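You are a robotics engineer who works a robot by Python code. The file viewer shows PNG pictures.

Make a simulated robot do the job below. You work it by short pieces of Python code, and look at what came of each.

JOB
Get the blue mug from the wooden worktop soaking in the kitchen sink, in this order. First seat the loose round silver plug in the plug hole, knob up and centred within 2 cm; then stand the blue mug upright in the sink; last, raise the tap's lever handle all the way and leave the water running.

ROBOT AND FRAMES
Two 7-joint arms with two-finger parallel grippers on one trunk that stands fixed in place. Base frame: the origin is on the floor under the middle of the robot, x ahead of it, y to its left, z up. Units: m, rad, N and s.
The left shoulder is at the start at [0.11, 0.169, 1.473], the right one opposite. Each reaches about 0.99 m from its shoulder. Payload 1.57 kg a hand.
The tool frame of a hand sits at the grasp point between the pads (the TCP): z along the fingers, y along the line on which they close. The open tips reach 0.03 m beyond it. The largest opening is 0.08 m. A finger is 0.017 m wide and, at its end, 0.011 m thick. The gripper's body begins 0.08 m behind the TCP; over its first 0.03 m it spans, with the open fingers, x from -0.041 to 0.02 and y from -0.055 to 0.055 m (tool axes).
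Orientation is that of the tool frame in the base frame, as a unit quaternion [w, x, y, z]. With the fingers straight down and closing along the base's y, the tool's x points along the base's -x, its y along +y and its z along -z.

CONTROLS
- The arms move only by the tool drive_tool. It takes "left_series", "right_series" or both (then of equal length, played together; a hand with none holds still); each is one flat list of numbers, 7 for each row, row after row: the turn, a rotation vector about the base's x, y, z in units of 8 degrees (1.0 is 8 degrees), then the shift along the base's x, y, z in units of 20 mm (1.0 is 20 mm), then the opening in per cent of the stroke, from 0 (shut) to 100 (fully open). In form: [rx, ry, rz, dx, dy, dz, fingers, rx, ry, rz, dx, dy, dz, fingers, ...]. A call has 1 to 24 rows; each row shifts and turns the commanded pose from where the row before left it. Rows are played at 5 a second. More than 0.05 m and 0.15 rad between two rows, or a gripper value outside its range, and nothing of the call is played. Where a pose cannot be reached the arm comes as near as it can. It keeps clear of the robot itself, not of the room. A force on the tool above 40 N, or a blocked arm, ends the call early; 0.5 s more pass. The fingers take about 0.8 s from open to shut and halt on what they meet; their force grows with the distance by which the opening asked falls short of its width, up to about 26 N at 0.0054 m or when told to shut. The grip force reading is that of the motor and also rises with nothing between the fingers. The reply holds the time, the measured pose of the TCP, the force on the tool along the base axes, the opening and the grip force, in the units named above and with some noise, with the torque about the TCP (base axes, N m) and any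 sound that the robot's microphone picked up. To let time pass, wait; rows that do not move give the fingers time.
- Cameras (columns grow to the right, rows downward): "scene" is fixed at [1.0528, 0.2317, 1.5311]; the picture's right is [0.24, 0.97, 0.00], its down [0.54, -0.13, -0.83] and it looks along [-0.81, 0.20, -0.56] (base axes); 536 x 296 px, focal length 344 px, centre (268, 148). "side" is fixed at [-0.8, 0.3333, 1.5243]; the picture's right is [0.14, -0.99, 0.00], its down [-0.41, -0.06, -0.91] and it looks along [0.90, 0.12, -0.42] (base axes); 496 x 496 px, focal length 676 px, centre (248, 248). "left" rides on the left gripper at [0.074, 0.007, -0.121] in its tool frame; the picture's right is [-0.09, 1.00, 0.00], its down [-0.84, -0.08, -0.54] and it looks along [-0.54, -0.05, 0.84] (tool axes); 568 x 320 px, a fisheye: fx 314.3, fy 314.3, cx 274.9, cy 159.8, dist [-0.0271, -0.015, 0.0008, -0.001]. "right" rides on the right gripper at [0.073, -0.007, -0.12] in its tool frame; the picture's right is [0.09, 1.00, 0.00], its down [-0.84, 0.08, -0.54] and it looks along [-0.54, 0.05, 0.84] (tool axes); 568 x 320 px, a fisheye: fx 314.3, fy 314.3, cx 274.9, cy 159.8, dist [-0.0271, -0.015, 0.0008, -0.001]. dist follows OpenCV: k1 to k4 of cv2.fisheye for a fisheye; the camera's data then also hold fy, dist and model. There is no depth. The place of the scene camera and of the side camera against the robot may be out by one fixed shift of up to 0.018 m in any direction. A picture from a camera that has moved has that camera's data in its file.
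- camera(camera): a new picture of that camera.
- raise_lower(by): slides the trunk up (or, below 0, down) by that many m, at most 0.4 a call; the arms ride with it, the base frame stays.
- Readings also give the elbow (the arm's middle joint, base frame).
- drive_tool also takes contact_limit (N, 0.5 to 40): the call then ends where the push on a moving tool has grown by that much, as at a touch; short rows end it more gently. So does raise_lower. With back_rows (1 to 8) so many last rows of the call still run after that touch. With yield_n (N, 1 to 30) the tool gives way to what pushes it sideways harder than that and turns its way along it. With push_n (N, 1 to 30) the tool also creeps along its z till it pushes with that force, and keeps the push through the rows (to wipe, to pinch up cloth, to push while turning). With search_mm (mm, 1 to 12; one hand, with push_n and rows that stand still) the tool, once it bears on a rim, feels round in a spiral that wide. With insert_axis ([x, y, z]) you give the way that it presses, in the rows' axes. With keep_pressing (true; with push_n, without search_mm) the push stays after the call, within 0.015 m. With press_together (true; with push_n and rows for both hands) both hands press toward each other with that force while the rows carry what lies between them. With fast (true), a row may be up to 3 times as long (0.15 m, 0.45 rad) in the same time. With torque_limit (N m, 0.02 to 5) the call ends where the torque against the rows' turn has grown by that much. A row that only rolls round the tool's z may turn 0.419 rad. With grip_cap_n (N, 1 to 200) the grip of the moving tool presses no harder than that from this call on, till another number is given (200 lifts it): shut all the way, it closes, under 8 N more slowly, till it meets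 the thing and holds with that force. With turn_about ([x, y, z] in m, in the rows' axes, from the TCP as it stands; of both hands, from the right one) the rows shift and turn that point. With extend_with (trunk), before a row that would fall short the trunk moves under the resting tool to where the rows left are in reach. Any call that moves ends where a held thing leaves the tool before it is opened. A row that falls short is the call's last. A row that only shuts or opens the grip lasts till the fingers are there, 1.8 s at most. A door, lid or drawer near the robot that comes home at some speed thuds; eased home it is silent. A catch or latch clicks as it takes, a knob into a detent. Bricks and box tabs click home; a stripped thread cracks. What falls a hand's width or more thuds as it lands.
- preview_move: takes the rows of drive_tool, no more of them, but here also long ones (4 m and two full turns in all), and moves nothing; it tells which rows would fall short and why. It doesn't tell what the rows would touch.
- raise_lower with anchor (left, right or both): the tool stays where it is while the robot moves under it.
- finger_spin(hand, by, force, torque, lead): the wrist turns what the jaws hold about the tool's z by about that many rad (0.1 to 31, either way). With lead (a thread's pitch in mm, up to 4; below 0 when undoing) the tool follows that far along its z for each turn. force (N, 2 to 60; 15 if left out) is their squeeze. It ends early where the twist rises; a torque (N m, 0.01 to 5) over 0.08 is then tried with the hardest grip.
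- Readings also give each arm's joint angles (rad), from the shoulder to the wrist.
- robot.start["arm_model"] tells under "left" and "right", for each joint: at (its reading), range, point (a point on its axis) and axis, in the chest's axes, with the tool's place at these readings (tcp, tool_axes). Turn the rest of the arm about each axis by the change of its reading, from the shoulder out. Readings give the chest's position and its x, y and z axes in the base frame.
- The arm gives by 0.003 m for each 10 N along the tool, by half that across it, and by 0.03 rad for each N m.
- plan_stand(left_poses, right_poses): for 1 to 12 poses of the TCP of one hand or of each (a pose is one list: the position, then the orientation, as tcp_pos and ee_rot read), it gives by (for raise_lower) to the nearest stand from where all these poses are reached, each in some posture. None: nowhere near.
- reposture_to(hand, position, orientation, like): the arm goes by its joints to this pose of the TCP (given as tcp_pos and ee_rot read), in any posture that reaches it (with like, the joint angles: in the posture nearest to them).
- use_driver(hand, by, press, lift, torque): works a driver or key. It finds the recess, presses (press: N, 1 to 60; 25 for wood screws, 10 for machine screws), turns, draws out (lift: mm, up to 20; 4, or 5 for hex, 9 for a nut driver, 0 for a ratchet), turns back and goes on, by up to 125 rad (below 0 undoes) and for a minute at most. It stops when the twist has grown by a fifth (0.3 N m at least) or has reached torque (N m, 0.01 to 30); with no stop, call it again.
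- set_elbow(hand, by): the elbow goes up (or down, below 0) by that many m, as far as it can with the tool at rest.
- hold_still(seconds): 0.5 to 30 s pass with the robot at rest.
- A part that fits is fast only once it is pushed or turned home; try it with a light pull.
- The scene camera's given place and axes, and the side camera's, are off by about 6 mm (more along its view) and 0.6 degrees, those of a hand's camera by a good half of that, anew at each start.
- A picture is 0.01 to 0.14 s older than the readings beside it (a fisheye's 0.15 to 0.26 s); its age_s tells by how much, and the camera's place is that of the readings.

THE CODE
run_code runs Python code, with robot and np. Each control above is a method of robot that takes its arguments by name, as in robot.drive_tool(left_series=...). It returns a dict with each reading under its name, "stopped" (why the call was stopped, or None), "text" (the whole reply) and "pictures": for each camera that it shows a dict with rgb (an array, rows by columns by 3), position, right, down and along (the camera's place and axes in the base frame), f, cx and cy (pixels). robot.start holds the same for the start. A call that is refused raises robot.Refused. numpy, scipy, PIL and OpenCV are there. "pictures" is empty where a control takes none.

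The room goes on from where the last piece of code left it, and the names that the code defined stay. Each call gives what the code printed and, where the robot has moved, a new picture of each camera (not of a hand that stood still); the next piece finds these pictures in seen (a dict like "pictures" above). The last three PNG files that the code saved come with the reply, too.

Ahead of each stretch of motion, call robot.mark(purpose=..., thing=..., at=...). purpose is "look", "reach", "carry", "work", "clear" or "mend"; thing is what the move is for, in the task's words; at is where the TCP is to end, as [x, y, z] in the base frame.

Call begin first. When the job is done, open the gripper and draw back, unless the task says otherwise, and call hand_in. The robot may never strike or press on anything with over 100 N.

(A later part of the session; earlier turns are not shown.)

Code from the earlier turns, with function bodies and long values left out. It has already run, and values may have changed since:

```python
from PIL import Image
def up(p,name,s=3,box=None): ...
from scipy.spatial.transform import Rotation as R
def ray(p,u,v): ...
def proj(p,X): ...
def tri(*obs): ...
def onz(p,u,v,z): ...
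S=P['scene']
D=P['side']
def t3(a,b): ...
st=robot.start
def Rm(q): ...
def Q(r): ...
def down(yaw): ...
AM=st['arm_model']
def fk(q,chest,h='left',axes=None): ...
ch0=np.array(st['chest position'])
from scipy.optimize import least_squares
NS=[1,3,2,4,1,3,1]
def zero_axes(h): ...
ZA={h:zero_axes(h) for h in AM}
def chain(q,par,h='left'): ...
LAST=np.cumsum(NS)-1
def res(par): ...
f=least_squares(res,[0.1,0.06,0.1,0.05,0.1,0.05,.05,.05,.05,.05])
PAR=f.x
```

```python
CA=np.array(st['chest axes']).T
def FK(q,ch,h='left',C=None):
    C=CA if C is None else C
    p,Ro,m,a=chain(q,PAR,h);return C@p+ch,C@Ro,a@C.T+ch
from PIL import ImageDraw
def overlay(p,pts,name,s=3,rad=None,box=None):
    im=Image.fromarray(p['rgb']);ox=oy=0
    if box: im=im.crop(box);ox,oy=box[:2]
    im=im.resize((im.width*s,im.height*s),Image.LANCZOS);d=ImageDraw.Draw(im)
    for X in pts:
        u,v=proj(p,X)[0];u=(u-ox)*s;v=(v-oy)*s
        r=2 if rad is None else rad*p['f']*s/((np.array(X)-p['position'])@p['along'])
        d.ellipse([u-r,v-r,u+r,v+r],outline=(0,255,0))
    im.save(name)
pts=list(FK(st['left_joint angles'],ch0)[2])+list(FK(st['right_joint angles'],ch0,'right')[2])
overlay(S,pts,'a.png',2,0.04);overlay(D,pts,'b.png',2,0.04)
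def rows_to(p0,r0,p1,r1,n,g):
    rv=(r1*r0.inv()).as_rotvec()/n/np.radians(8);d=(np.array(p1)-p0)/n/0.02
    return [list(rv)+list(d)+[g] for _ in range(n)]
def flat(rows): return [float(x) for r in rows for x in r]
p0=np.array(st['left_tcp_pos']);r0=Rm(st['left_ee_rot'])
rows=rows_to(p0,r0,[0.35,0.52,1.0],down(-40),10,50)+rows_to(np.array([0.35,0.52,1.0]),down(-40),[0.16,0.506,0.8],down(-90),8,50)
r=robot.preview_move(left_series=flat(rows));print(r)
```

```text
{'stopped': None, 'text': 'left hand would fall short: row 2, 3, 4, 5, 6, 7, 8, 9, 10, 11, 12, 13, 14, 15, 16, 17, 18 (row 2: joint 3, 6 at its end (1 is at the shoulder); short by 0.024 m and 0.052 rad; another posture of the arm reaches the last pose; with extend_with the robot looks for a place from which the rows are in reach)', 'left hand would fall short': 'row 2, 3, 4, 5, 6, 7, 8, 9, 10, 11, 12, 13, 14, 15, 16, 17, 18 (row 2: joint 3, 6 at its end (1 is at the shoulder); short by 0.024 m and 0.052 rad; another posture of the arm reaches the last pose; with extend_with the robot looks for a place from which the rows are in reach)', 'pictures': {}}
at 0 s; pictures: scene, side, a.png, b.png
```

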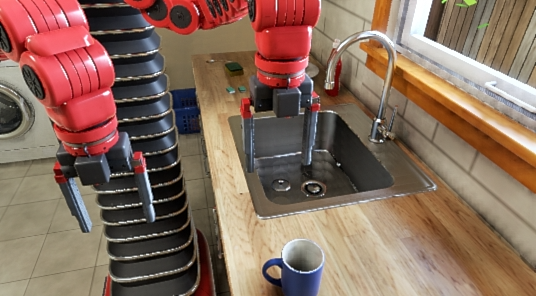

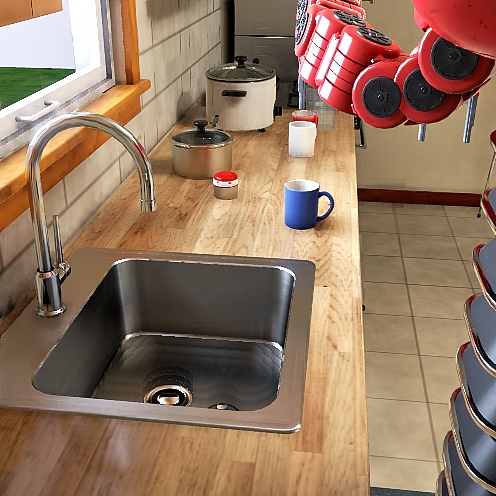

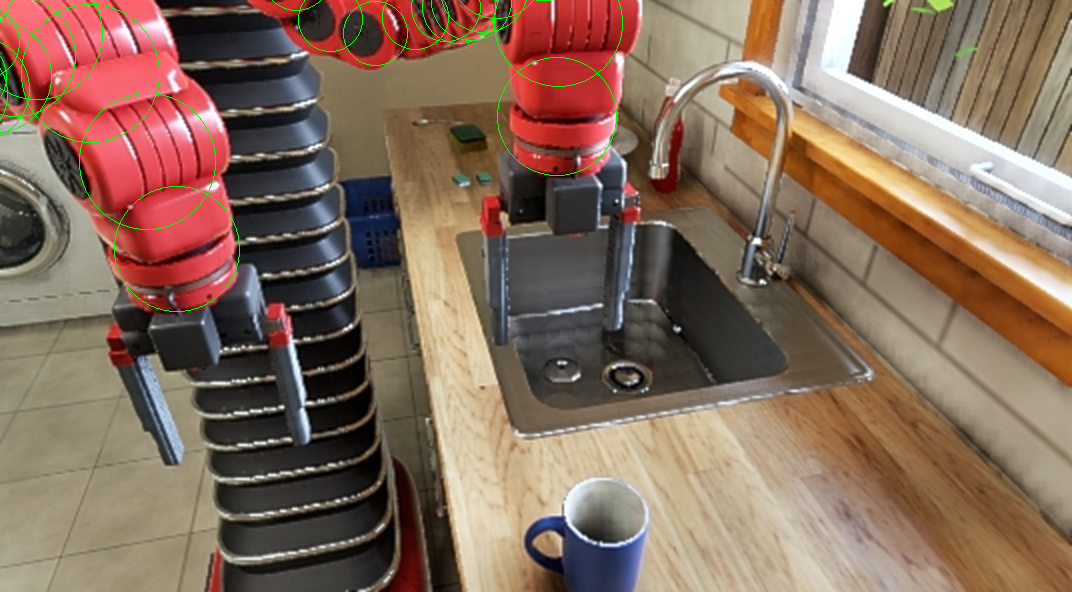

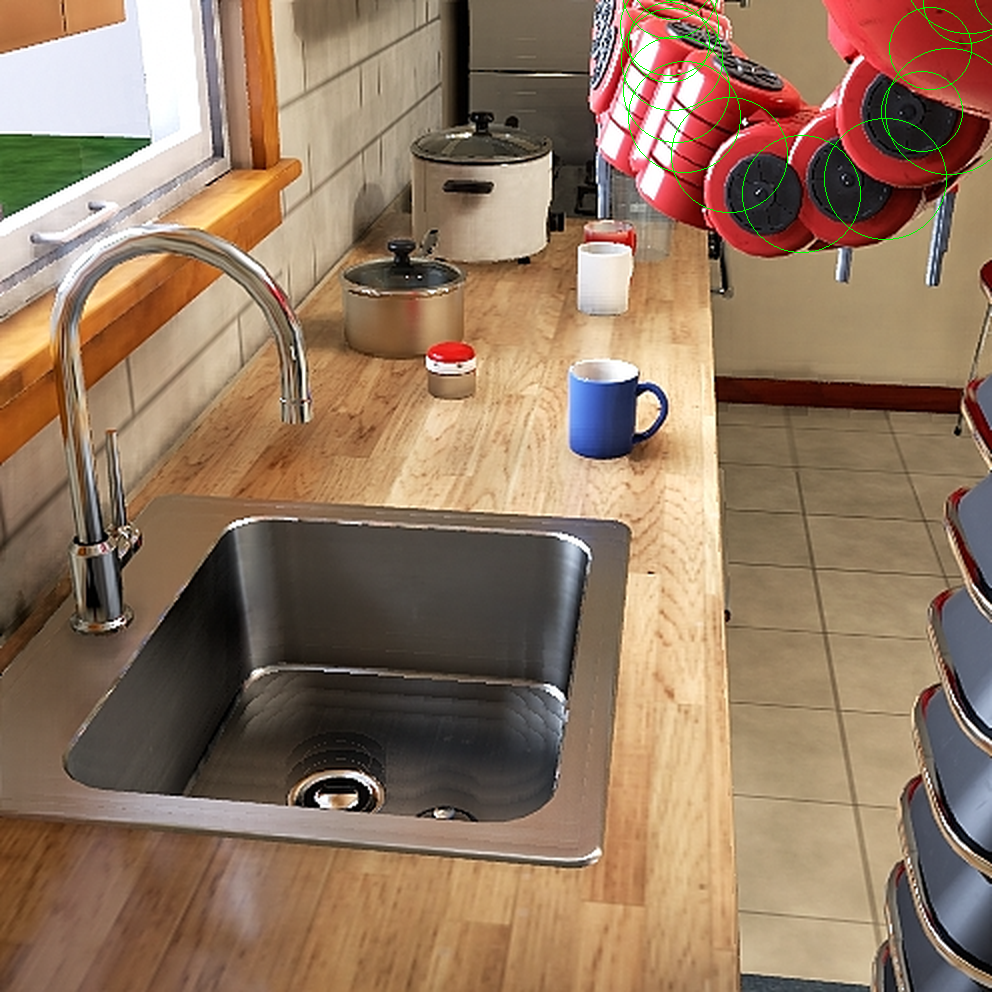

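```python
import time,math
RNG=np.array(AM['left']['range'])
AXL,T0L=ZA['left'];DN=-AXL[0];P0L=np.array(AM['left']['point'][0])
KK=[np.array([[0,-a[2],a[1]],[a[2],0,-a[0]],[-a[1],a[0],0]]) for a in AXL];KK2=[k@k for k in KK]
JI=[i for i in range(7) for k in range(NS[i])]
LEN=[];_s={1:PAR[6],2:PAR[7],3:PAR[8],5:PAR[9]}
for i in range(7):
    LEN+=[_s.get(i)]*(NS[i]-1)+[PAR[i] if i<6 else 0.155]
I3=np.eye(3)
def fkf(q,ch,jac=False):
    Rs=[I3+math.sin(q[i])*KK[i]+(1-math.cos(q[i]))*KK2[i] for i in range(7)]
    p=CA@P0L+ch;Rt=CA;pts=[];axs=[]
    for j,i in enumerate(JI):
        pts.append(p);axs.append(Rt@AXL[i]);Rt=Rt@Rs[i];p=p+Rt@DN*LEN[j]
    pts=np.array(pts)
    if jac:
        axs=np.array(axs);c=np.c_[np.cross(axs,p-pts),axs];J=np.zeros((7,6));np.add.at(J,JI,c)
        return p,Rt@T0L,pts,J.T
    return p,Rt@T0L,pts
TAP=np.array([[0.195,0.82,z] for z in np.linspace(0.92,1.165,14)]+[[0.195,0.7225+0.0975*np.cos(a),1.165+0.0975*np.sin(a)] for a in np.linspace(0,np.pi,18)]+[[0.195,0.625,z] for z in (1.15,1.135,1.125)])
def sdf(X):
    X=np.atleast_2d(X)
    dt=np.linalg.norm(X[:,None]-TAP[None],axis=2).min(1)-0.013
    ins=np.minimum(np.minimum(X[:,0]+0.035,0.425-X[:,0]),np.minimum(X[:,1]-0.40,0.76-X[:,1]))
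    h=X[:,2]-0.918
    dc=np.where(ins>0,np.minimum(np.where(h>0,np.hypot(h,ins),ins),X[:,2]-0.745),np.where(X[:,1]<0.265,np.where(h>0,np.hypot(h,0.265-X[:,1]),0.265-X[:,1]),np.where(h>0,h,np.maximum(h,ins))))
    dw=np.minimum(0.895-X[:,1],np.hypot(np.maximum(0.86-X[:,1],0),np.maximum(np.abs(X[:,2]-1.16)-0.02,0)))
    return dt,dc,dw
HS=np.array([[0.074,0,-0.125,0.025],[-0.01,0.035,-0.105,0.033],[-0.01,-0.035,-0.105,0.033]])
def clear(q,ch):
    p,Ro,pts=fkf(q,ch);X=np.r_[pts,p+HS[:,:3]@Ro.T];rad=np.r_[[0.052]*14,0.04,HS[:,3]]
    return [d-rad for d in sdf(X)]
def ik(pos,rot,ch,q0,it=60,marg=0.0):
    q=np.array(q0,float);Rg=rot.as_matrix();lo=RNG[:,0]+marg;hi=RNG[:,1]-marg
    for _ in range(it):
        p,Ro,pts,J=fkf(q,ch,True);e=np.r_[np.array(pos)-p,0.3*R.from_matrix(Rg@Ro.T).as_rotvec()];J=J.copy();J[3:]*=0.3
        if np.linalg.norm(e)<2e-4:break
        fr=np.ones(7,bool)
        for k in range(3):
            Jf=J*fr;dq=Jf.T@np.linalg.solve(Jf@Jf.T+1e-4*np.eye(6),e)
            b=((q<=lo+1e-9)&(dq<0))|((q>=hi-1e-9)&(dq>0))
            if not b.any():break
            fr&=~b
        m=np.abs(dq*np.array(NS)).max()
        if m>0.4:dq*=0.4/m
        q=np.clip(q+dq,lo,hi)
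    return q,np.linalg.norm(e)
rng=np.random.default_rng(0)
def sols(pos,rot,dz,n=60):
    ch=ch0+[0,0,dz];o=[]
    for _ in range(n):
        q,e=ik(pos,rot,ch,rng.uniform(RNG[:,0],RNG[:,1]))
        if e<1e-3:o.append(q)
    return o
np.set_printoptions(precision=3,suppress=True,linewidth=160)
t=time.time()
for nm,pos,tilt in [('plug',[0.16,0.503,0.785],12),('drain',[0.196,0.61,0.785],12)]:
  for dz in (0.0,-0.05,-0.1):
    rot=R.from_euler('x',tilt,degrees=True)*down(-90)
    o=sols(pos,rot,dz,40);print(nm,dz,len(o))
    for q in sorted(o,key=lambda q:q[0])[::2]:
        print('  ',q,np.array([c.min() for c in clear(q,ch0+[0,0,dz])]),fkf(q,ch0+[0,0,dz])[2][9])
print(time.time()-t)
```

```text
plug 0.0 17
   [ 0.886 -0.084  0.621  0.459 -2.127  0.431  0.978] [0.149 0.033 0.321] [0.014 0.337 1.093]
   [ 0.963 -0.071  0.564  0.472 -2.221  0.457  0.918] [0.149 0.033 0.321] [0.016 0.328 1.079]
   [ 1.007 -0.065  0.527  0.479 -2.28   0.472  0.878] [0.149 0.033 0.321] [0.019 0.322 1.071]
   [ 1.368 -0.045  0.04   0.522  0.035 -0.582 -2.909] [0.149 0.033 0.321] [0.115 0.262 1.006]
   [ 1.399 -0.045 -0.023  0.521 -0.08  -0.581 -3.002] [0.149 0.033 0.321] [0.133 0.259 1.006]
   [ 1.508 -0.045 -0.219  0.514 -0.426 -0.556  3.002] [0.149 0.033 0.321] [0.187 0.258 1.018]
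   [ 1.723 -0.057 -0.473  0.485  2.306  0.477 -0.454] [0.149 0.033 0.321] [0.241 0.276 1.059]
   [ 1.764 -0.062 -0.509  0.479 -0.892 -0.462  2.647] [0.149 0.033 0.321] [0.246 0.28  1.067]
   [ 1.815 -0.069 -0.552  0.471 -0.959 -0.443  2.603] [0.149 0.033 0.321] [0.251 0.285 1.076]
plug -0.05 16
   [ 1.171 -0.042  0.6    0.536 -2.121  0.511  0.929] [0.149 0.033 0.321] [0.008 0.33  1.054]
   [ 1.184 -0.041  0.584  0.539  0.998 -0.518 -2.227] [0.149 0.033 0.321] [0.009 0.328 1.051]
   [ 1.335 -0.037  0.319  0.566 -2.563  0.614  0.624] [0.149 0.028 0.321] [0.046 0.296 0.998]
   [ 1.412 -0.039 -0.209  0.571 -0.453 -0.63   3.002] [0.149 0.013 0.321] [0.187 0.263 0.983]
   [ 1.461 -0.035 -0.349  0.561  2.444  0.592 -0.319] [0.149 0.032 0.321] [0.221 0.267 1.002]
   [ 1.557 -0.037 -0.515  0.544 -0.952 -0.529  2.646] [0.149 0.033 0.321] [0.251 0.278 1.035]
   [ 1.586 -0.039 -0.554  0.539 -1.009 -0.513  2.61 ] [0.149 0.033 0.321] [0.256 0.281 1.043]
   [ 1.644 -0.045 -0.624  0.528 -1.108 -0.481  2.552] [0.149 0.033 0.321] [0.263 0.287 1.059]
plug -0.1 14
   [ 1.328 -0.016 -0.292  0.615 -0.699 -0.678  2.852] [ 0.149 -0.006  0.321] [0.215 0.276 0.964]
   [ 1.332 -0.013 -0.324  0.613 -0.758 -0.668  2.811] [ 0.149 -0.001  0.321] [0.223 0.277 0.969]
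   [ 1.355 -0.001  0.618  0.594  1.156 -0.563 -2.182] [0.149 0.033 0.321] [0.001 0.337 1.031]
   [ 1.358 -0.     0.612  0.594 -1.993  0.566  0.955] [0.149 0.033 0.321] [0.001 0.336 1.029]
   [ 1.415 -0.001 -0.57   0.594  2.001  0.567 -0.574] [0.149 0.033 0.321] [0.265 0.287 1.019]
   [ 1.431 -0.007  0.436  0.609  0.887 -0.642 -2.348] [0.149 0.012 0.321] [0.021 0.32  0.99 ]
   [ 1.44  -0.001 -0.618  0.589 -1.204 -0.544  2.534] [0.149 0.033 0.321] [0.27  0.289 1.03 ]
drain 0.0 28
   [-0.902 -0.009  0.59  -0.261 -1.177  0.398 -0.186] [0.059 0.079 0.214] [0.227 0.376 1.093]
   [ 0.535  0.021  0.565  0.279  1.018 -0.423 -2.493] [0.057 0.079 0.214] [0.091 0.404 1.088]
   [ 0.557  0.024  0.557  0.283  0.996 -0.427 -2.495] [0.057 0.079 0.214] [0.091 0.403 1.086]
   [ 0.583  0.509  0.569 -0.289  0.357 -0.067  2.653] [0.031 0.079 0.214] [0.212 0.489 1.208]
   [ 0.588  0.51   0.567 -0.289 -2.789  0.067 -0.486] [0.031 0.079 0.214] [0.212 0.49  1.209]
   [ 0.601  0.512  0.562 -0.292 -2.799  0.063 -0.481] [0.03  0.079 0.214] [0.211 0.491 1.209]
   [ 1.424  0.09  -0.072  0.387 -0.174 -0.536 -2.996] [0.067 0.057 0.214] [0.168 0.364 1.027]
   [ 1.432  0.089 -0.078  0.387 -0.186 -0.536 -3.002] [0.067 0.057 0.214] [0.169 0.364 1.027]
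   [ 1.765  0.074 -0.35   0.351  2.477  0.485 -0.087] [0.064 0.079 0.214] [0.212 0.364 1.051]
   [ 1.916  0.059 -0.444  0.325 -0.839 -0.456  3.002] [0.062 0.079 0.214] [0.221 0.368 1.065]
   [ 2.035  0.043 -0.506  0.302 -0.968 -0.433  2.977] [0.061 0.079 0.214] [0.225 0.371 1.076]
   [ 2.086  0.515 -0.557 -0.296 -0.621 -0.082 -1.951] [0.026 0.079 0.214] [0.158 0.504 1.21 ]
   [ 2.093  0.035 -0.533  0.291  2.113  0.423 -0.173] [0.06  0.079 0.214] [0.226 0.372 1.081]
   [ 2.153  0.025 -0.558  0.278  2.052  0.412 -0.179] [0.059 0.079 0.214] [0.227 0.374 1.086]
drain -0.05 10
   [ 0.688  0.03   0.606  0.345  1.066 -0.478 -2.43 ] [0.059 0.079 0.214] [0.075 0.408 1.064]
   [ 0.968  0.07   0.418  0.403  0.72  -0.546 -2.526] [0.064 0.059 0.214] [0.085 0.397 1.029]
   [ 1.492  0.086 -0.183  0.436  2.75   0.594  0.011] [0.07  0.029 0.214] [0.194 0.365 1.   ]
   [ 1.683  0.076 -0.376  0.409  2.412  0.546 -0.152] [0.067 0.052 0.214] [0.225 0.365 1.022]
   [ 1.72   0.073 -0.407  0.402  2.357  0.536 -0.172] [0.067 0.057 0.214] [0.229 0.365 1.027]
drain -0.1 14
   [ 0.859  0.06   0.614  0.407 -2.048  0.539  0.748] [0.062 0.063 0.214] [0.065 0.413 1.036]
   [ 0.883  0.064  0.596  0.412 -2.078  0.546  0.742] [0.062 0.059 0.214] [0.066 0.412 1.032]
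   [ 0.898  0.067  0.585  0.416 -2.098  0.551  0.738] [0.062 0.056 0.214] [0.066 0.412 1.03 ]
   [ 0.948  0.074  0.545  0.427 -2.164  0.566  0.722] [0.063 0.048 0.214] [0.068 0.411 1.023]
   [ 1.399  0.096 -0.108  0.488  2.862  0.673  0.063] [ 0.075 -0.016  0.214] [0.184 0.375 0.964]
   [ 1.427  0.097 -0.159  0.484  2.759  0.665  0.004] [ 0.074 -0.012  0.214] [0.195 0.373 0.968]
   [ 1.69   0.083 -0.484  0.437 -0.957 -0.572  2.879] [0.068 0.035 0.214] [0.246 0.37  1.011]
2.533370018005371
at 0 s; pictures: none, as the robot has not moved
```

```python
sh=CA@P0L+ch0
for tilt in (0,15,30):
    print('tilt',tilt,'r=',np.arange(0.3,0.76,0.05))
    for z in np.arange(1.25,0.64,-0.05):
        line=''
        for r_ in np.arange(0.3,0.76,0.05):
            pos=[sh[0],sh[1]+r_,z];rot=R.from_euler('x',tilt,degrees=True)*down(90)
            c='.'
            q,e=ik(pos,rot,ch0,[1.57,0.2,0,0.3,0,-0.6,0],it=30)
            if e<1e-3 and abs(q[2])<0.1:c='%.2f'%q[5]
            else:
                for q0 in ([2.2,0.3,-0.5,0.3,-0.5,-0.6,0],[2.4,0.6,-0.5,0.1,0.3,-0.6,0],[1.6,0.05,-0.6,0.55,-1.1,-0.6,-0.5]):
                    q,e=ik(pos,rot,ch0,q0,it=30)
                    if e<1e-3:c='side';break
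            line+='%7s'%c
        print('%.2f'%z,line)
```

```text
tilt 0 r= [0.3  0.35 0.4  0.45 0.5  0.55 0.6  0.65 0.7  0.75]
1.25       .      .      .      .      .      .      .      .      .      .
1.20       .      .      .      .      .   side   side      .      .      .
1.15       .      .      .      .      .   side   side      .      .      .
1.10       .      .      .      .      .   side   side      .      .      .
1.05       .      .      .      .      .   side  -0.67      .      .      .
1.00       .      .      .      .      .   side  -0.62      .      .      .
0.95    side   side   side   side   side  -0.68  -0.53      .      .      .
0.90    side   side   side   side   side  -0.62      .      .      .      .
0.85    side   side   side  -0.68  -0.63  -0.53      .      .      .      .
0.80    side  -0.68  -0.65  -0.61  -0.55      .      .      .      .      .
0.75   -0.62  -0.60  -0.57  -0.53  -0.44      .      .      .      .      .
0.70   -0.54  -0.52  -0.49  -0.42      .      .      .      .      .      .
0.65   -0.46  -0.43  -0.37      .      .      .      .      .      .      .
tilt 15 r= [0.3  0.35 0.4  0.45 0.5  0.55 0.6  0.65 0.7  0.75]
1.25       .      .      .      .      .      .   side   side      .      .
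1.20       .      .      .      .      .      .   side   side      .      .
1.15       .      .      .      .      .      .   side  -0.67      .      .
1.10       .      .      .      .      .      .   side  -0.64      .      .
1.05       .      .   side   side   side   side   side  -0.61      .      .
1.00       .      .   side   side   side   side  -0.65  -0.55      .      .
0.95       .      .   side   side   side  -0.66  -0.59  -0.49      .      .
0.90       .   side   side  -0.68  -0.65  -0.60  -0.53      .      .      .
0.85   -0.66  -0.65  -0.64  -0.62  -0.58  -0.53  -0.45      .      .      .
0.80   -0.58  -0.58  -0.57  -0.54  -0.51  -0.45  -0.32      .      .      .
0.75   -0.50  -0.50  -0.49  -0.47  -0.43  -0.35      .      .      .      .
0.70   -0.43  -0.43  -0.41  -0.38  -0.32      .      .      .      .      .
0.65   -0.35  -0.35  -0.32  -0.27      .      .      .      .      .      .
tilt 30 r= [0.3  0.35 0.4  0.45 0.5  0.55 0.6  0.65 0.7  0.75]
1.25       .      .      .      .      .      .      .   side  -0.62      .
1.20       .      .      .      .      .      .   side   side  -0.61      .
1.15       .      .      .   side   side   side   side  -0.67  -0.58      .
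1.10       .      .      .   side   side   side   side  -0.63  -0.55      .
1.05       .      .      .   side   side   side  -0.65  -0.59  -0.50      .
1.00       .      .      .   side   side  -0.65  -0.60  -0.54  -0.45      .
0.95       .      .   side  -0.65  -0.62  -0.59  -0.54  -0.48  -0.38      .
0.90       .      .  -0.59  -0.58  -0.55  -0.52  -0.48  -0.41      .      .
0.85   -0.50  -0.51  -0.51  -0.50  -0.48  -0.45  -0.40  -0.33      .      .
0.80   -0.43  -0.44  -0.44  -0.43  -0.41  -0.38  -0.32      .      .      .
0.75   -0.36  -0.37  -0.37  -0.36  -0.33  -0.29  -0.20      .      .      .
0.70   -0.29  -0.29  -0.29  -0.28  -0.24  -0.17      .      .      .      .
0.65   -0.21  -0.21  -0.20  -0.18  -0.10      .      .      .      .      .
at 0 s; pictures: none, as the robot has not moved
```

```python
from scipy.interpolate import BSpline,CubicSpline
def pose_t(yaw,tilt): return down(yaw)*R.from_euler('y',tilt,degrees=True)   # +tilt: fingers point toward the camera side
HS=np.array([[0.074,0,-0.125,0.025],[-0.01,0.035,-0.105,0.033],[-0.01,-0.035,-0.105,0.033],[0,0.04,0.02,0.012],[0,-0.04,0.02,0.012]])
def bas(nc,n):
    k=np.r_[[0]*3,np.linspace(0,1,nc-2),[1]*3];return BSpline(k,np.eye(nc),3)(np.linspace(0,1,n+1))
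def plan(q0,pos,rot,qg,ch,n=24,nc=7,cl=0.045,extra=None,mid=None):
    B=bas(nc,n);W=np.array(NS)
    def traj(x): return B@np.r_[[q0],x.reshape(-1,7)]
    def f(x):
        T=traj(x);o=[];ps=[];zs=[]
        for q in T:
            p,Ro,pts=fkf(q,ch);ps.append(p);zs.append(np.r_[Ro[:,2],Ro[:,0]])
            X=np.r_[pts,p+HS[:,:3]@Ro.T];rad=np.r_[[0.052]*14,0.04,HS[:,3]]
            o+=[8*np.maximum(0,cl-(d-rad))[5:] for d in sdf(X)]
            if extra:o.append(extra(p,Ro,X,rad))
        ps=np.array(ps);zs=np.array(zs)
        o+=[30*(p-pos),10*R.from_matrix(rot.as_matrix()@Ro.T).as_rotvec(),1.5*np.diff(ps,axis=0).ravel(),6*np.diff(ps,2,axis=0).ravel(),0.5*np.diff(zs,axis=0).ravel(),0.1*(np.diff(T,axis=0)*W).ravel(),0.5*(np.diff(T,2,axis=0)*W).ravel()]
        mg=np.minimum(np.arange(n+1)*0.012,0.045)[:,None]
        o+=[6*np.maximum(0,RNG[:,0]+mg-T).ravel(),6*np.maximum(0,T-RNG[:,1]+mg).ravel()]
        return np.concatenate(o)
    x0=np.linspace(q0,qg,nc)[1:]
    if mid is not None:x0=x0+np.sin(np.linspace(0,np.pi,nc))[1:,None]*mid
    s=least_squares(f,x0.ravel(),max_nfev=40);return traj(s.x),s.cost
def rows_of(poses,g):
    g=np.broadcast_to(g,len(poses)-1)
    return [list((b[1]*a[1].inv()).as_rotvec()/np.radians(8))+list((np.array(b[0])-a[0])/0.02)+[float(gg)] for a,b,gg in zip(poses[:-1],poses[1:],g)]
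def show(T,ch):
    for q in T:
        p,Ro,pts=fkf(q,ch);print(q,p,Ro[:,2].round(2),np.array([c.min() for c in clear(q,ch)]))
rg=pose_t(-45,15);print(rg.as_matrix())
knob=np.array([0.160,0.503,0.767]);pre=knob-0.085*rg.apply([0,0,1])
q0=np.clip(st['left_joint angles'],RNG[:,0],RNG[:,1])
qg,e=ik(pre,rg,ch0,[1.5,-0.04,-0.5,0.52,-0.9,-0.55,-2.4]);print(pre,qg,e)
t=time.time();T1,c=plan(q0,pre,rg,qg,ch0);print(c,time.time()-t);show(T1,ch0)
poses=[(fkf(q,ch0)[0],R.from_matrix(fkf(q,ch0)[1])) for q in T1];poses[0]=(p0,r0)
print(robot.preview_move(left_series=flat(rows_of(poses,60)))['text'])
```

```text
[[-0.683  0.707 -0.183]
 [ 0.683  0.707  0.183]
 [ 0.259  0.    -0.966]]
[0.176 0.487 0.849] [ 1.247 -0.017 -0.396  0.55  -1.03  -0.579 -2.544] 2.6337126117809457e-06
0.06590173417918924 4.783732891082764
[ 1.185  0.646 -0.515  0.082  0.361 -0.681 -0.009] [0.624 0.354 1.217] [ 0.02 -0.   -1.  ] [0.275 0.267 0.455]
[ 1.239  0.633 -0.535  0.077  0.3   -0.665 -0.092] [0.618 0.378 1.197] [ 0.02  0.02 -1.  ] [0.268 0.246 0.429]
[ 1.285  0.616 -0.55   0.075  0.23  -0.653 -0.172] [0.612 0.403 1.177] [ 0.02  0.04 -1.  ] [0.26  0.225 0.404]
[ 1.325  0.595 -0.56   0.075  0.151 -0.644 -0.254] [0.604 0.427 1.157] [ 0.02  0.06 -1.  ] [0.251 0.205 0.38 ]
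[ 1.36   0.572 -0.567  0.079  0.062 -0.637 -0.336] [0.596 0.451 1.139] [ 0.02  0.08 -1.  ] [0.242 0.185 0.357]
[ 1.391  0.545 -0.572  0.085 -0.035 -0.632 -0.423] [0.586 0.473 1.121] [ 0.02  0.1  -1.  ] [0.234 0.167 0.335]
[ 1.418  0.515 -0.576  0.094 -0.141 -0.63  -0.515] [0.576 0.494 1.103] [ 0.01  0.12 -0.99] [0.226 0.149 0.315]
[ 1.443  0.482 -0.579  0.107 -0.255 -0.629 -0.613] [0.565 0.514 1.087] [ 0.01  0.14 -0.99] [0.219 0.132 0.297]
[ 1.464  0.448 -0.582  0.123 -0.375 -0.629 -0.719] [0.553 0.532 1.072] [ 0.01  0.16 -0.99] [0.215 0.116 0.281]
[ 1.479  0.412 -0.583  0.142 -0.496 -0.631 -0.83 ] [0.539 0.549 1.058] [ 0.01  0.17 -0.98] [0.215 0.101 0.266]
[ 1.489  0.377 -0.584  0.165 -0.616 -0.633 -0.948] [0.523 0.564 1.045] [ 0.    0.19 -0.98] [0.216 0.088 0.254]
[ 1.491  0.343 -0.583  0.19  -0.73  -0.635 -1.071] [0.505 0.576 1.033] [-0.01  0.2  -0.98] [0.208 0.076 0.243]
[ 1.484  0.311 -0.579  0.218 -0.835 -0.636 -1.199] [0.485 0.586 1.023] [-0.01  0.21 -0.98] [0.188 0.066 0.235]
[ 1.468  0.281 -0.574  0.248 -0.929 -0.637 -1.331] [0.464 0.592 1.014] [-0.02  0.22 -0.98] [0.168 0.057 0.23 ]
[ 1.444  0.255 -0.566  0.28  -1.009 -0.636 -1.466] [0.442 0.596 1.005] [-0.03  0.22 -0.97] [0.148 0.048 0.228]
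[ 1.414  0.23  -0.556  0.313 -1.075 -0.636 -1.6  ] [0.418 0.597 0.996] [-0.04  0.22 -0.97] [0.126 0.045 0.229]
[ 1.382  0.206 -0.544  0.346 -1.127 -0.634 -1.733] [0.393 0.594 0.985] [-0.06  0.22 -0.97] [0.104 0.044 0.234]
[ 1.348  0.183 -0.529  0.378 -1.164 -0.633 -1.861] [0.367 0.589 0.972] [-0.07  0.21 -0.97] [0.084 0.045 0.24 ]
[ 1.317  0.159 -0.512  0.409 -1.186 -0.631 -1.983] [0.34  0.58  0.958] [-0.09  0.2  -0.97] [0.066 0.059 0.247]
[ 1.289  0.136 -0.492  0.438 -1.191 -0.628 -2.096] [0.313 0.569 0.941] [-0.1   0.19 -0.98] [0.056 0.081 0.258]
[ 1.266  0.11  -0.471  0.464 -1.181 -0.625 -2.201] [0.285 0.556 0.924] [-0.12  0.18 -0.98] [0.055 0.107 0.271]
[ 1.249  0.083 -0.448  0.489 -1.157 -0.62  -2.297] [0.258 0.542 0.906] [-0.14  0.18 -0.97] [0.066 0.092 0.286]
[ 1.239  0.054 -0.425  0.512 -1.12  -0.613 -2.385] [0.231 0.526 0.888] [-0.15  0.17 -0.97] [0.085 0.069 0.305]
[ 1.236  0.022 -0.402  0.532 -1.07  -0.603 -2.464] [0.203 0.509 0.869] [-0.17  0.18 -0.97] [0.102 0.044 0.325]
[ 1.241 -0.014 -0.381  0.551 -1.009 -0.588 -2.535] [0.176 0.489 0.85 ] [-0.18  0.18 -0.97] [0.123 0.017 0.349]
left hand would fall short: row 12, 13, 14, 15, 16, 17, 18, 19, 20, 21, 22, 23, 24 (row 12: joint 2, 3 at its end (1 is at the shoulder); short by 0.025 m and 0.035 rad; another posture of the arm reaches the last pose; with extend_with the robot looks for a place from which the rows are in reach)
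at 0 s; pictures: scene, side
```

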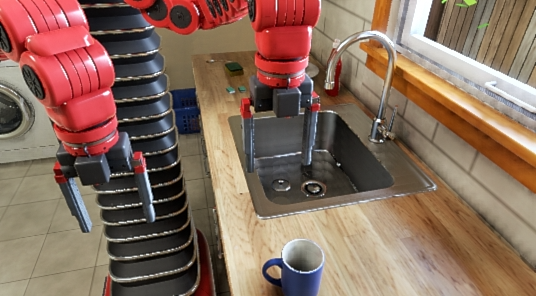

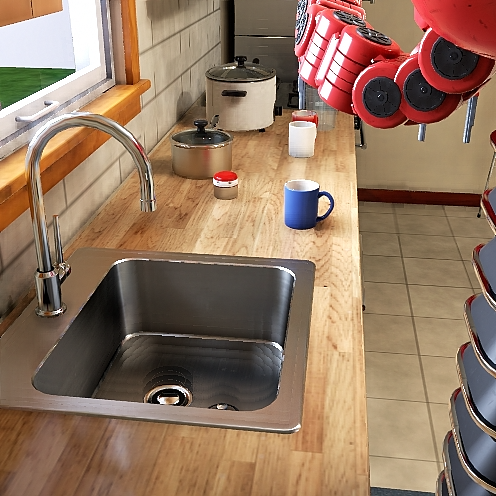

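```python
def simrows(q,poses,ch,verbose=True):
    out=[]
    for a,b in zip(poses[:-1],poses[1:]):
        rv=(b[1]*a[1].inv()).as_rotvec()
        for s in (0.5,1):
            q,e=ik(np.array(a[0])*(1-s)+s*np.array(b[0]),R.from_rotvec(rv*s)*a[1],ch,q,it=20)
        out.append(q)
        if verbose: print(q,'%.3f'%e,np.array(b[0]),np.array([c.min() for c in clear(q,ch)]))
    return np.array(out)
_=simrows(q0,poses,ch0)
print()
show(np.linspace(q0,T1[16],9),ch0)
```

```text
[ 1.243  0.641 -0.537  0.07   0.321 -0.658 -0.092] 0.000 [0.618 0.378 1.197] [0.269 0.246 0.429]
[ 1.296  0.639 -0.555  0.053  0.291 -0.633 -0.173] 0.000 [0.612 0.403 1.177] [0.265 0.225 0.404]
[ 1.34   0.638 -0.567  0.036  0.266 -0.607 -0.251] 0.000 [0.604 0.427 1.157] [0.26  0.205 0.38 ]
[ 1.377  0.638 -0.575  0.017  0.244 -0.581 -0.327] 0.000 [0.596 0.451 1.139] [0.256 0.185 0.357]
[ 1.408  0.637 -0.581 -0.001  0.223 -0.554 -0.402] 0.000 [0.586 0.473 1.121] [0.253 0.167 0.335]
[ 1.436  0.637 -0.585 -0.019  0.203 -0.528 -0.473] 0.000 [0.576 0.494 1.103] [0.25  0.149 0.315]
[ 1.464  0.636 -0.589 -0.037  0.184 -0.502 -0.54 ] 0.000 [0.565 0.514 1.087] [0.245 0.132 0.297]
[ 1.493  0.636 -0.595 -0.053  0.168 -0.477 -0.602] 0.000 [0.553 0.532 1.072] [0.24  0.116 0.281]
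[ 1.528  0.637 -0.604 -0.067  0.157 -0.454 -0.657] 0.000 [0.539 0.549 1.058] [0.235 0.101 0.266]
[ 1.569  0.639 -0.616 -0.081  0.152 -0.434 -0.706] 0.000 [0.523 0.564 1.045] [0.227 0.088 0.254]
[ 1.604  0.646 -0.628 -0.098  0.166 -0.411 -0.757] 0.001 [0.505 0.576 1.033] [0.208 0.076 0.243]
[ 1.626  0.646 -0.628 -0.111  0.162 -0.397 -0.808] 0.005 [0.485 0.586 1.023] [0.191 0.065 0.232]
[ 1.647  0.646 -0.628 -0.123  0.159 -0.385 -0.861] 0.010 [0.464 0.592 1.014] [0.175 0.055 0.223]
[ 1.668  0.646 -0.628 -0.135  0.159 -0.374 -0.916] 0.017 [0.442 0.596 1.005] [0.158 0.045 0.217]
[ 1.686  0.646 -0.628 -0.15   0.162 -0.361 -0.973] 0.024 [0.418 0.597 0.996] [0.14  0.036 0.213]
[ 1.701  0.646 -0.628 -0.167  0.169 -0.347 -1.032] 0.032 [0.393 0.594 0.985] [0.123 0.029 0.213]
[ 1.71   0.646 -0.628 -0.189  0.18  -0.327 -1.093] 0.040 [0.367 0.589 0.972] [0.106 0.021 0.213]
[ 1.712  0.646 -0.628 -0.216  0.197 -0.301 -1.157] 0.047 [0.34  0.58  0.958] [0.092 0.037 0.218]
[ 1.704  0.646 -0.628 -0.251  0.222 -0.265 -1.223] 0.052 [0.313 0.569 0.941] [0.084 0.063 0.23 ]
[ 1.68   0.646 -0.628 -0.294  0.262 -0.216 -1.295] 0.055 [0.285 0.556 0.924] [0.084 0.07  0.249]
[ 1.718  0.646 -0.628 -0.297  0.293 -0.226 -1.398] 0.061 [0.258 0.542 0.906] [0.076 0.083 0.247]
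[ 1.761  0.646 -0.628 -0.297  0.314 -0.239 -1.499] 0.076 [0.231 0.526 0.888] [0.062 0.099 0.241]
[ 1.808  0.646 -0.628 -0.297  0.329 -0.251 -1.598] 0.097 [0.203 0.509 0.869] [0.042 0.104 0.234]
[ 1.861  0.646 -0.628 -0.297  0.341 -0.262 -1.7  ] 0.123 [0.176 0.489 0.85 ] [0.02  0.103 0.227]

[ 1.185  0.646 -0.515  0.082  0.361 -0.681 -0.009] [0.624 0.354 1.217] [ 0.02 -0.   -1.  ] [0.275 0.267 0.455]
[ 1.21   0.591 -0.519  0.115  0.175 -0.675 -0.224] [0.635 0.39  1.199] [ 0.1   0.03 -0.99] [0.262 0.247 0.418]
[ 1.234  0.536 -0.522  0.148 -0.011 -0.669 -0.44 ] [0.639 0.428 1.18 ] [ 0.16  0.07 -0.98] [0.249 0.226 0.38 ]
[ 1.259  0.481 -0.526  0.181 -0.197 -0.663 -0.655] [0.634 0.468 1.16 ] [ 0.21  0.12 -0.97] [0.241 0.203 0.34 ]
[ 1.283  0.426 -0.529  0.214 -0.383 -0.658 -0.871] [0.615 0.509 1.136] [ 0.22  0.16 -0.96] [0.24  0.177 0.3  ]
[ 1.308  0.371 -0.533  0.247 -0.569 -0.652 -1.086] [0.582 0.547 1.106] [ 0.21  0.21 -0.96] [0.242 0.146 0.265]
[ 1.332  0.316 -0.537  0.28  -0.755 -0.646 -1.302] [0.533 0.578 1.07 ] [ 0.16  0.24 -0.96] [0.218 0.109 0.243]
[ 1.357  0.261 -0.54   0.313 -0.941 -0.64  -1.517] [0.469 0.595 1.028] [ 0.06  0.25 -0.97] [0.164 0.069 0.232]
[ 1.382  0.206 -0.544  0.346 -1.127 -0.634 -1.733] [0.393 0.594 0.985] [-0.06  0.22 -0.97] [0.104 0.044 0.234]
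at 0 s; pictures: none, as the robot has not moved
```

```python
def plan(q0,pos,rot,qg,ch,n=24,nc=7,cl=0.045,extra=None,mid=None,wn=6,mgn=0.045,wc=8,T0=None):
    B=bas(nc,n);W=np.array(NS)
    def traj(x): return B@np.r_[[q0],x.reshape(-1,7)]
    def f(x):
        T=traj(x);o=[];ps=[];zs=[];Ns=[]
        for q in T:
            p,Ro,pts,J=fkf(q,ch,True);ps.append(p);zs.append(np.r_[Ro[:,2],Ro[:,0]])
            Ns.append(np.eye(7)-J.T@np.linalg.solve(J@J.T+1e-7*np.eye(6),J))
            X=np.r_[pts,p+HS[:,:3]@Ro.T];rad=np.r_[[0.052]*14,0.04,HS[:,3]]
            o+=[wc*np.maximum(0,cl-(d-rad))[5:] for d in sdf(X)]
            if extra:o.append(extra(p,Ro,X,rad))
        ps=np.array(ps);zs=np.array(zs);Ns=np.array(Ns);dT=np.diff(T,axis=0)
        o.append(wn*np.einsum('nij,nj->ni',(Ns[1:]+Ns[:-1])/2,dT).ravel())
        o+=[30*(p-pos),10*R.from_matrix(rot.as_matrix()@Ro.T).as_rotvec(),1.5*np.diff(ps,axis=0).ravel(),6*np.diff(ps,2,axis=0).ravel(),0.5*np.diff(zs,axis=0).ravel(),0.1*(dT*W).ravel(),0.5*(np.diff(T,2,axis=0)*W).ravel()]
        mg=np.minimum(np.arange(n+1)*0.012,mgn)[:,None]
        o+=[6*np.maximum(0,RNG[:,0]+mg-T).ravel(),6*np.maximum(0,T-RNG[:,1]+mg).ravel()]
        return np.concatenate(o)
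    x0=np.linspace(q0,qg,nc)[1:]
    if mid is not None:x0=x0+np.sin(np.linspace(0,np.pi,nc))[1:,None]*mid
    s=least_squares(f,x0.ravel(),max_nfev=40);return traj(s.x),s.cost
def poses_of(T,ch,first=None,last=None):
    o=[(fkf(q,ch)[0],R.from_matrix(fkf(q,ch)[1])) for q in T]
    if first:o[0]=first
    if last:o[-1]=last
    return o
def lim(rows):
    a=np.array(rows);return np.linalg.norm(a[:,:3],axis=1).max()*np.radians(8),np.linalg.norm(a[:,3:6],axis=1).max()*0.02
pre=np.array([0.185,0.515,0.86])
qg,e=ik(pre,rg,ch0,[1.3,-0.04,-0.5,0.52,-1.1,-0.55,-2.4])
t=time.time();T1,c=plan(q0,pre,rg,qg,ch0,nc=8);print(c,time.time()-t);show(T1,ch0)
poses=poses_of(T1,ch0,(p0,r0),(pre,rg));rows=rows_of(poses,60);print(lim(rows))
print(robot.preview_move(left_series=flat(rows))['text'])
_=simrows(q0,poses,ch0)
```

```text
0.04821670932861724 7.154088735580444
[ 1.185  0.646 -0.515  0.082  0.361 -0.681 -0.009] [0.624 0.354 1.217] [ 0.02 -0.   -1.  ] [0.275 0.267 0.455]
[ 1.167  0.634 -0.464  0.063  0.353 -0.667 -0.145] [0.621 0.385 1.201] [ 0.02 -0.05 -1.  ] [0.272 0.249 0.419]
[ 1.144  0.622 -0.411  0.049  0.337 -0.655 -0.276] [0.617 0.416 1.184] [ 0.02 -0.1  -1.  ] [0.267 0.231 0.38 ]
[ 1.122  0.609 -0.359  0.039  0.317 -0.645 -0.402] [0.611 0.446 1.168] [ 0.02 -0.13 -0.99] [0.26  0.213 0.344]
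[ 1.11   0.595 -0.314  0.034  0.295 -0.637 -0.521] [0.602 0.474 1.151] [ 0.04 -0.15 -0.99] [0.251 0.195 0.31 ]
[ 1.117  0.579 -0.282  0.037  0.275 -0.631 -0.632] [0.589 0.501 1.135] [ 0.05 -0.17 -0.98] [0.236 0.178 0.28 ]
[ 1.145  0.561 -0.266  0.045  0.257 -0.629 -0.735] [0.575 0.526 1.119] [ 0.07 -0.18 -0.98] [0.22  0.163 0.253]
[ 1.193  0.541 -0.263  0.06   0.234 -0.629 -0.831] [0.558 0.549 1.104] [ 0.09 -0.18 -0.98] [0.198 0.149 0.229]
[ 1.254  0.518 -0.274  0.078  0.199 -0.63  -0.921] [0.54  0.57  1.089] [ 0.11 -0.17 -0.98] [0.176 0.134 0.209]
[ 1.325  0.492 -0.296  0.099  0.143 -0.632 -1.005] [0.52  0.589 1.073] [ 0.12 -0.14 -0.98] [0.157 0.119 0.193]
[ 1.401  0.463 -0.327  0.122  0.061 -0.633 -1.084] [0.498 0.606 1.055] [ 0.12 -0.11 -0.99] [0.138 0.103 0.18 ]
[ 1.477  0.432 -0.365  0.144 -0.05  -0.635 -1.16 ] [0.476 0.62  1.037] [ 0.12 -0.07 -0.99] [0.124 0.087 0.171]
[ 1.548  0.398 -0.405  0.167 -0.181 -0.635 -1.238] [0.454 0.631 1.022] [ 0.11 -0.03 -0.99] [0.116 0.071 0.165]
[ 1.609  0.364 -0.444  0.189 -0.321 -0.636 -1.32 ] [0.433 0.64  1.009] [ 0.1   0.02 -0.99] [0.11  0.057 0.161]
[ 1.655  0.331 -0.477  0.211 -0.463 -0.636 -1.41 ] [0.411 0.647 0.998] [ 0.09  0.05 -0.99] [0.106 0.052 0.161]
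[ 1.682  0.299 -0.501  0.232 -0.596 -0.636 -1.512] [0.389 0.649 0.987] [ 0.07  0.08 -0.99] [0.09  0.044 0.164]
[ 1.689  0.268 -0.514  0.254 -0.718 -0.636 -1.626] [0.367 0.647 0.974] [ 0.04  0.09 -1.  ] [0.075 0.044 0.171]
[ 1.678  0.239 -0.518  0.276 -0.827 -0.636 -1.748] [0.346 0.641 0.959] [ 0.   0.1 -1. ] [0.063 0.053 0.178]
[ 1.651  0.21  -0.516  0.302 -0.921 -0.633 -1.874] [0.325 0.63  0.943] [-0.03  0.1  -0.99] [0.055 0.069 0.19 ]
[ 1.613  0.181 -0.509  0.331 -1.001 -0.629 -2.003] [0.304 0.616 0.927] [-0.06  0.1  -0.99] [0.05  0.088 0.205]
[ 1.564  0.15  -0.499  0.365 -1.065 -0.622 -2.129] [0.283 0.6   0.912] [-0.09  0.1  -0.99] [0.05  0.109 0.223]
[ 1.509  0.118 -0.488  0.403 -1.113 -0.612 -2.252] [0.259 0.582 0.898] [-0.12  0.11 -0.99] [0.048 0.116 0.244]
[ 1.452  0.085 -0.477  0.443 -1.143 -0.598 -2.369] [0.235 0.561 0.885] [-0.14  0.13 -0.98] [0.054 0.1   0.268]
[ 1.399  0.05  -0.468  0.481 -1.155 -0.58  -2.478] [0.21  0.539 0.873] [-0.16  0.15 -0.97] [0.071 0.072 0.294]
[ 1.352  0.012 -0.463  0.516 -1.148 -0.558 -2.577] [0.185 0.515 0.86 ] [-0.18  0.18 -0.97] [0.097 0.043 0.322]
(np.float64(0.06344880161839973), np.float64(0.03648124866409467))
left hand would fall short: row 17, 18, 19, 20, 21, 22, 23, 24 (row 17: joint 2, 3 at its end (1 is at the shoulder); short by 0.019 m and 0.035 rad; another posture of the arm reaches the last pose; with extend_with the robot looks for a place from which the rows are in reach)
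[ 1.168  0.634 -0.464  0.063  0.354 -0.667 -0.145] 0.000 [0.621 0.385 1.201] [0.272 0.249 0.419]
[ 1.144  0.623 -0.411  0.047  0.339 -0.654 -0.277] 0.000 [0.617 0.416 1.184] [0.267 0.231 0.38 ]
[ 1.123  0.61  -0.359  0.037  0.319 -0.643 -0.402] 0.000 [0.611 0.446 1.168] [0.261 0.213 0.344]
[ 1.111  0.596 -0.315  0.033  0.297 -0.636 -0.521] 0.000 [0.602 0.474 1.151] [0.252 0.195 0.31 ]
[ 1.117  0.58  -0.283  0.035  0.277 -0.631 -0.632] 0.000 [0.589 0.501 1.135] [0.237 0.178 0.28 ]
[ 1.147  0.562 -0.267  0.043  0.259 -0.628 -0.736] 0.000 [0.575 0.526 1.119] [0.22  0.163 0.253]
[ 1.196  0.543 -0.266  0.056  0.238 -0.626 -0.831] 0.000 [0.558 0.549 1.104] [0.198 0.149 0.229]
[ 1.26   0.522 -0.278  0.073  0.204 -0.626 -0.92 ] 0.000 [0.54  0.57  1.089] [0.176 0.134 0.209]
[ 1.335  0.497 -0.302  0.092  0.15  -0.626 -1.002] 0.000 [0.52  0.589 1.073] [0.157 0.119 0.193]
[ 1.417  0.469 -0.336  0.112  0.069 -0.626 -1.079] 0.000 [0.498 0.606 1.055] [0.138 0.103 0.18 ]
[ 1.504  0.44  -0.379  0.13  -0.038 -0.624 -1.149] 0.000 [0.476 0.62  1.037] [0.123 0.087 0.171]
[ 1.595  0.411 -0.43   0.144 -0.162 -0.619 -1.213] 0.000 [0.454 0.631 1.022] [0.114 0.071 0.165]
[ 1.69   0.383 -0.484  0.153 -0.294 -0.612 -1.274] 0.000 [0.433 0.64  1.009] [0.106 0.057 0.161]
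[ 1.789  0.356 -0.54   0.156 -0.427 -0.603 -1.33 ] 0.000 [0.411 0.647 0.998] [0.098 0.052 0.161]
[ 1.895  0.331 -0.595  0.148 -0.553 -0.591 -1.383] 0.000 [0.389 0.649 0.987] [0.09  0.044 0.164]
[ 1.938  0.287 -0.626  0.165 -0.725 -0.594 -1.494] 0.000 [0.367 0.647 0.974] [0.075 0.044 0.171]
[ 1.901  0.238 -0.627  0.207 -0.902 -0.603 -1.66 ] 0.000 [0.346 0.641 0.959] [0.063 0.053 0.178]
[ 1.864  0.197 -0.628  0.241 -1.044 -0.602 -1.815] 0.000 [0.325 0.63  0.943] [0.055 0.069 0.19 ]
[ 1.821  0.16  -0.628  0.275 -1.164 -0.594 -1.964] 0.000 [0.304 0.616 0.927] [0.05  0.088 0.205]
[ 1.769  0.125 -0.628  0.314 -1.263 -0.58  -2.11 ] 0.000 [0.283 0.6   0.912] [0.05  0.109 0.223]
[ 1.708  0.091 -0.628  0.357 -1.339 -0.56  -2.253] 0.000 [0.259 0.582 0.898] [0.048 0.116 0.244]
[ 1.641  0.058 -0.628  0.401 -1.388 -0.536 -2.39 ] 0.000 [0.235 0.561 0.885] [0.054 0.1   0.268]
[ 1.571  0.026 -0.628  0.445 -1.407 -0.509 -2.522] 0.000 [0.21  0.539 0.873] [0.071 0.072 0.294]
[ 1.505 -0.006 -0.628  0.487 -1.395 -0.479 -2.647] 0.000 [0.185 0.515 0.86 ] [0.098 0.043 0.322]
at 0 s; pictures: scene, side
```

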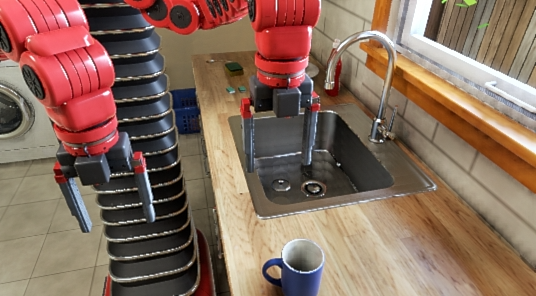

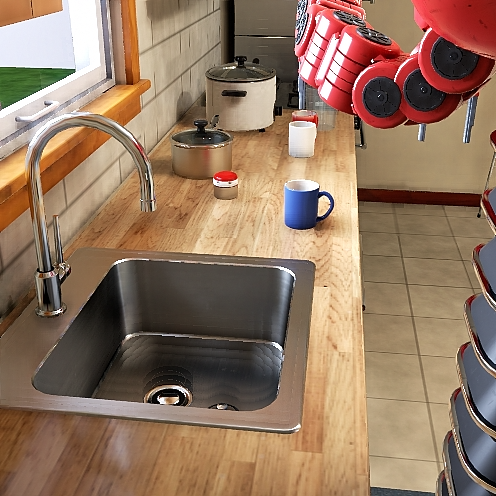

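```python
def cyl(r_,az,z): return np.array([sh[0]+r_*np.cos(np.radians(az)),sh[1]+r_*np.sin(np.radians(az)),z])
def lean(yaw,tilt,az): return R.from_rotvec(np.radians(tilt)*np.array([np.sin(np.radians(az)),-np.cos(np.radians(az)),0]))*down(yaw)
from scipy.spatial.transform import RotationSpline
def spl(wps,n,ease=True):
    ps=np.array([w[0] for w in wps],float);rs=R.concatenate([w[1] for w in wps])
    d=np.hypot(np.linalg.norm(np.diff(ps,axis=0),axis=1),0.2*(rs[1:]*rs[:-1].inv()).magnitude());s=np.r_[0,np.cumsum(d)];s/=s[-1]
    w=np.ones(n)
    if ease and n>4:w[0]=w[-1]=0.4;w[1]=w[-2]=0.8
    u=np.r_[0,np.cumsum(w)];u/=u[-1]
    cs=CubicSpline(s,ps,bc_type='natural');rv=CubicSpline(s,(rs*rs[0].inv()).as_rotvec(),bc_type='natural')
    return [(cs(x),R.from_rotvec(rv(x))*rs[0]) for x in u]
def pv(poses,g=60): return robot.preview_move(left_series=flat(rows_of(poses,g)))['text']
C={}
C['a']=[(p0,r0),(cyl(.63,38,1.13),lean(-10,13,38)),(cyl(.62,56,1.02),lean(-22,17,60)),(cyl(.52,66,.93),lean(-33,17,80)),(pre,rg)]
C['b']=[(p0,r0),(cyl(.66,38,1.13),lean(-10,20,38)),(cyl(.62,55,1.02),lean(-22,28,60)),(cyl(.50,66,.93),lean(-33,25,80)),(pre,rg)]
C['c']=[(p0,r0),(cyl(.60,38,1.11),lean(-10,3,38)),(cyl(.60,58,1.0),lean(-22,3,60)),(cyl(.55,66,.90),lean(-33,5,80)),(cyl(.46,70,.855),lean(-40,10,100)),(pre,rg)]
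C['d']=[(p0,r0),(cyl(.63,38,1.11),lean(-10,10,38)),(cyl(.63,57,0.99),lean(-22,12,60)),(cyl(.56,65,.89),lean(-33,14,80)),(cyl(.46,70,.855),lean(-40,15,100)),(pre,rg)]
for k,w in C.items():
    ps_=spl(w,24);T=simrows(q0,ps_,ch0,False);print(k,pv(ps_));print(T[[7,15,19,23]],np.array([[c.min() for c in clear(q,ch0)] for q in T]).min(0))
```

```text
a left hand would fall short: row 15, 16, 17, 18, 19, 20, 21, 22, 23, 24 (row 15: joint 2, 3 at its end (1 is at the shoulder); short by 0.013 m and 0.017 rad; another posture of the arm reaches the last pose; with extend_with the robot looks for a place from which the rows are in reach)
[[ 1.41   0.609 -0.464 -0.021  0.148 -0.466 -0.69 ]
 [ 1.846  0.646 -0.628 -0.208  0.272 -0.216 -1.281]
 [ 1.82   0.646 -0.628 -0.297  0.343 -0.168 -1.543]
 [ 1.858  0.646 -0.628 -0.297  0.316 -0.249 -1.678]] [0.02  0.032 0.144]
b left hand would fall short: row 12, 13, 14, 15, 16, 17, 18, 19, 20, 21, 22, 23 (row 12: joint 2, 3 at its end (1 is at the shoulder); short by 0.029 m and 0.035 rad; another posture of the arm reaches the last pose; with extend_with the robot looks for a place from which the rows are in reach)
[[ 1.42   0.617 -0.49  -0.035  0.134 -0.407 -0.638]
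 [ 1.761  0.646 -0.628 -0.247  0.098 -0.133 -1.048]
 [ 1.789  0.646 -0.628 -0.297  0.249 -0.158 -1.407]
 [ 1.858  0.646 -0.628 -0.297  0.316 -0.249 -1.678]] [0.02  0.013 0.149]
c left hand would fall short: row 20, 21, 22, 23, 24 (row 20: joint 3, 4 at its end (1 is at the shoulder); short by 0.025 m and 0.035 rad; another posture of the arm reaches the last pose; with extend_with the robot looks for a place from which the rows are in reach)
[[ 1.274  0.592 -0.364 -0.021  0.127 -0.529 -0.759]
 [ 1.636  0.549 -0.368 -0.141  0.03  -0.333 -1.445]
 [ 1.879  0.603 -0.628 -0.297  0.187 -0.137 -1.495]
 [ 1.907  0.567 -0.628 -0.297 -0.151 -0.202 -1.298]] [0.036 0.019 0.13 ]
d left hand would fall short: row 19, 20, 21, 22, 23, 24 (row 19: joint 3, 4 at its end (1 is at the shoulder); short by 0.01 m and 0.017 rad; another posture of the arm reaches the last pose; with extend_with the robot looks for a place from which the rows are in reach)
[[ 1.276  0.592 -0.372 -0.029  0.107 -0.473 -0.744]
 [ 1.611  0.575 -0.404 -0.203 -0.003 -0.221 -1.324]
 [ 1.855  0.594 -0.628 -0.297 -0.065 -0.125 -1.232]
 [ 1.907  0.567 -0.628 -0.297 -0.151 -0.202 -1.298]] [ 0.053 -0.001  0.126]
at 0 s; pictures: scene, side
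```

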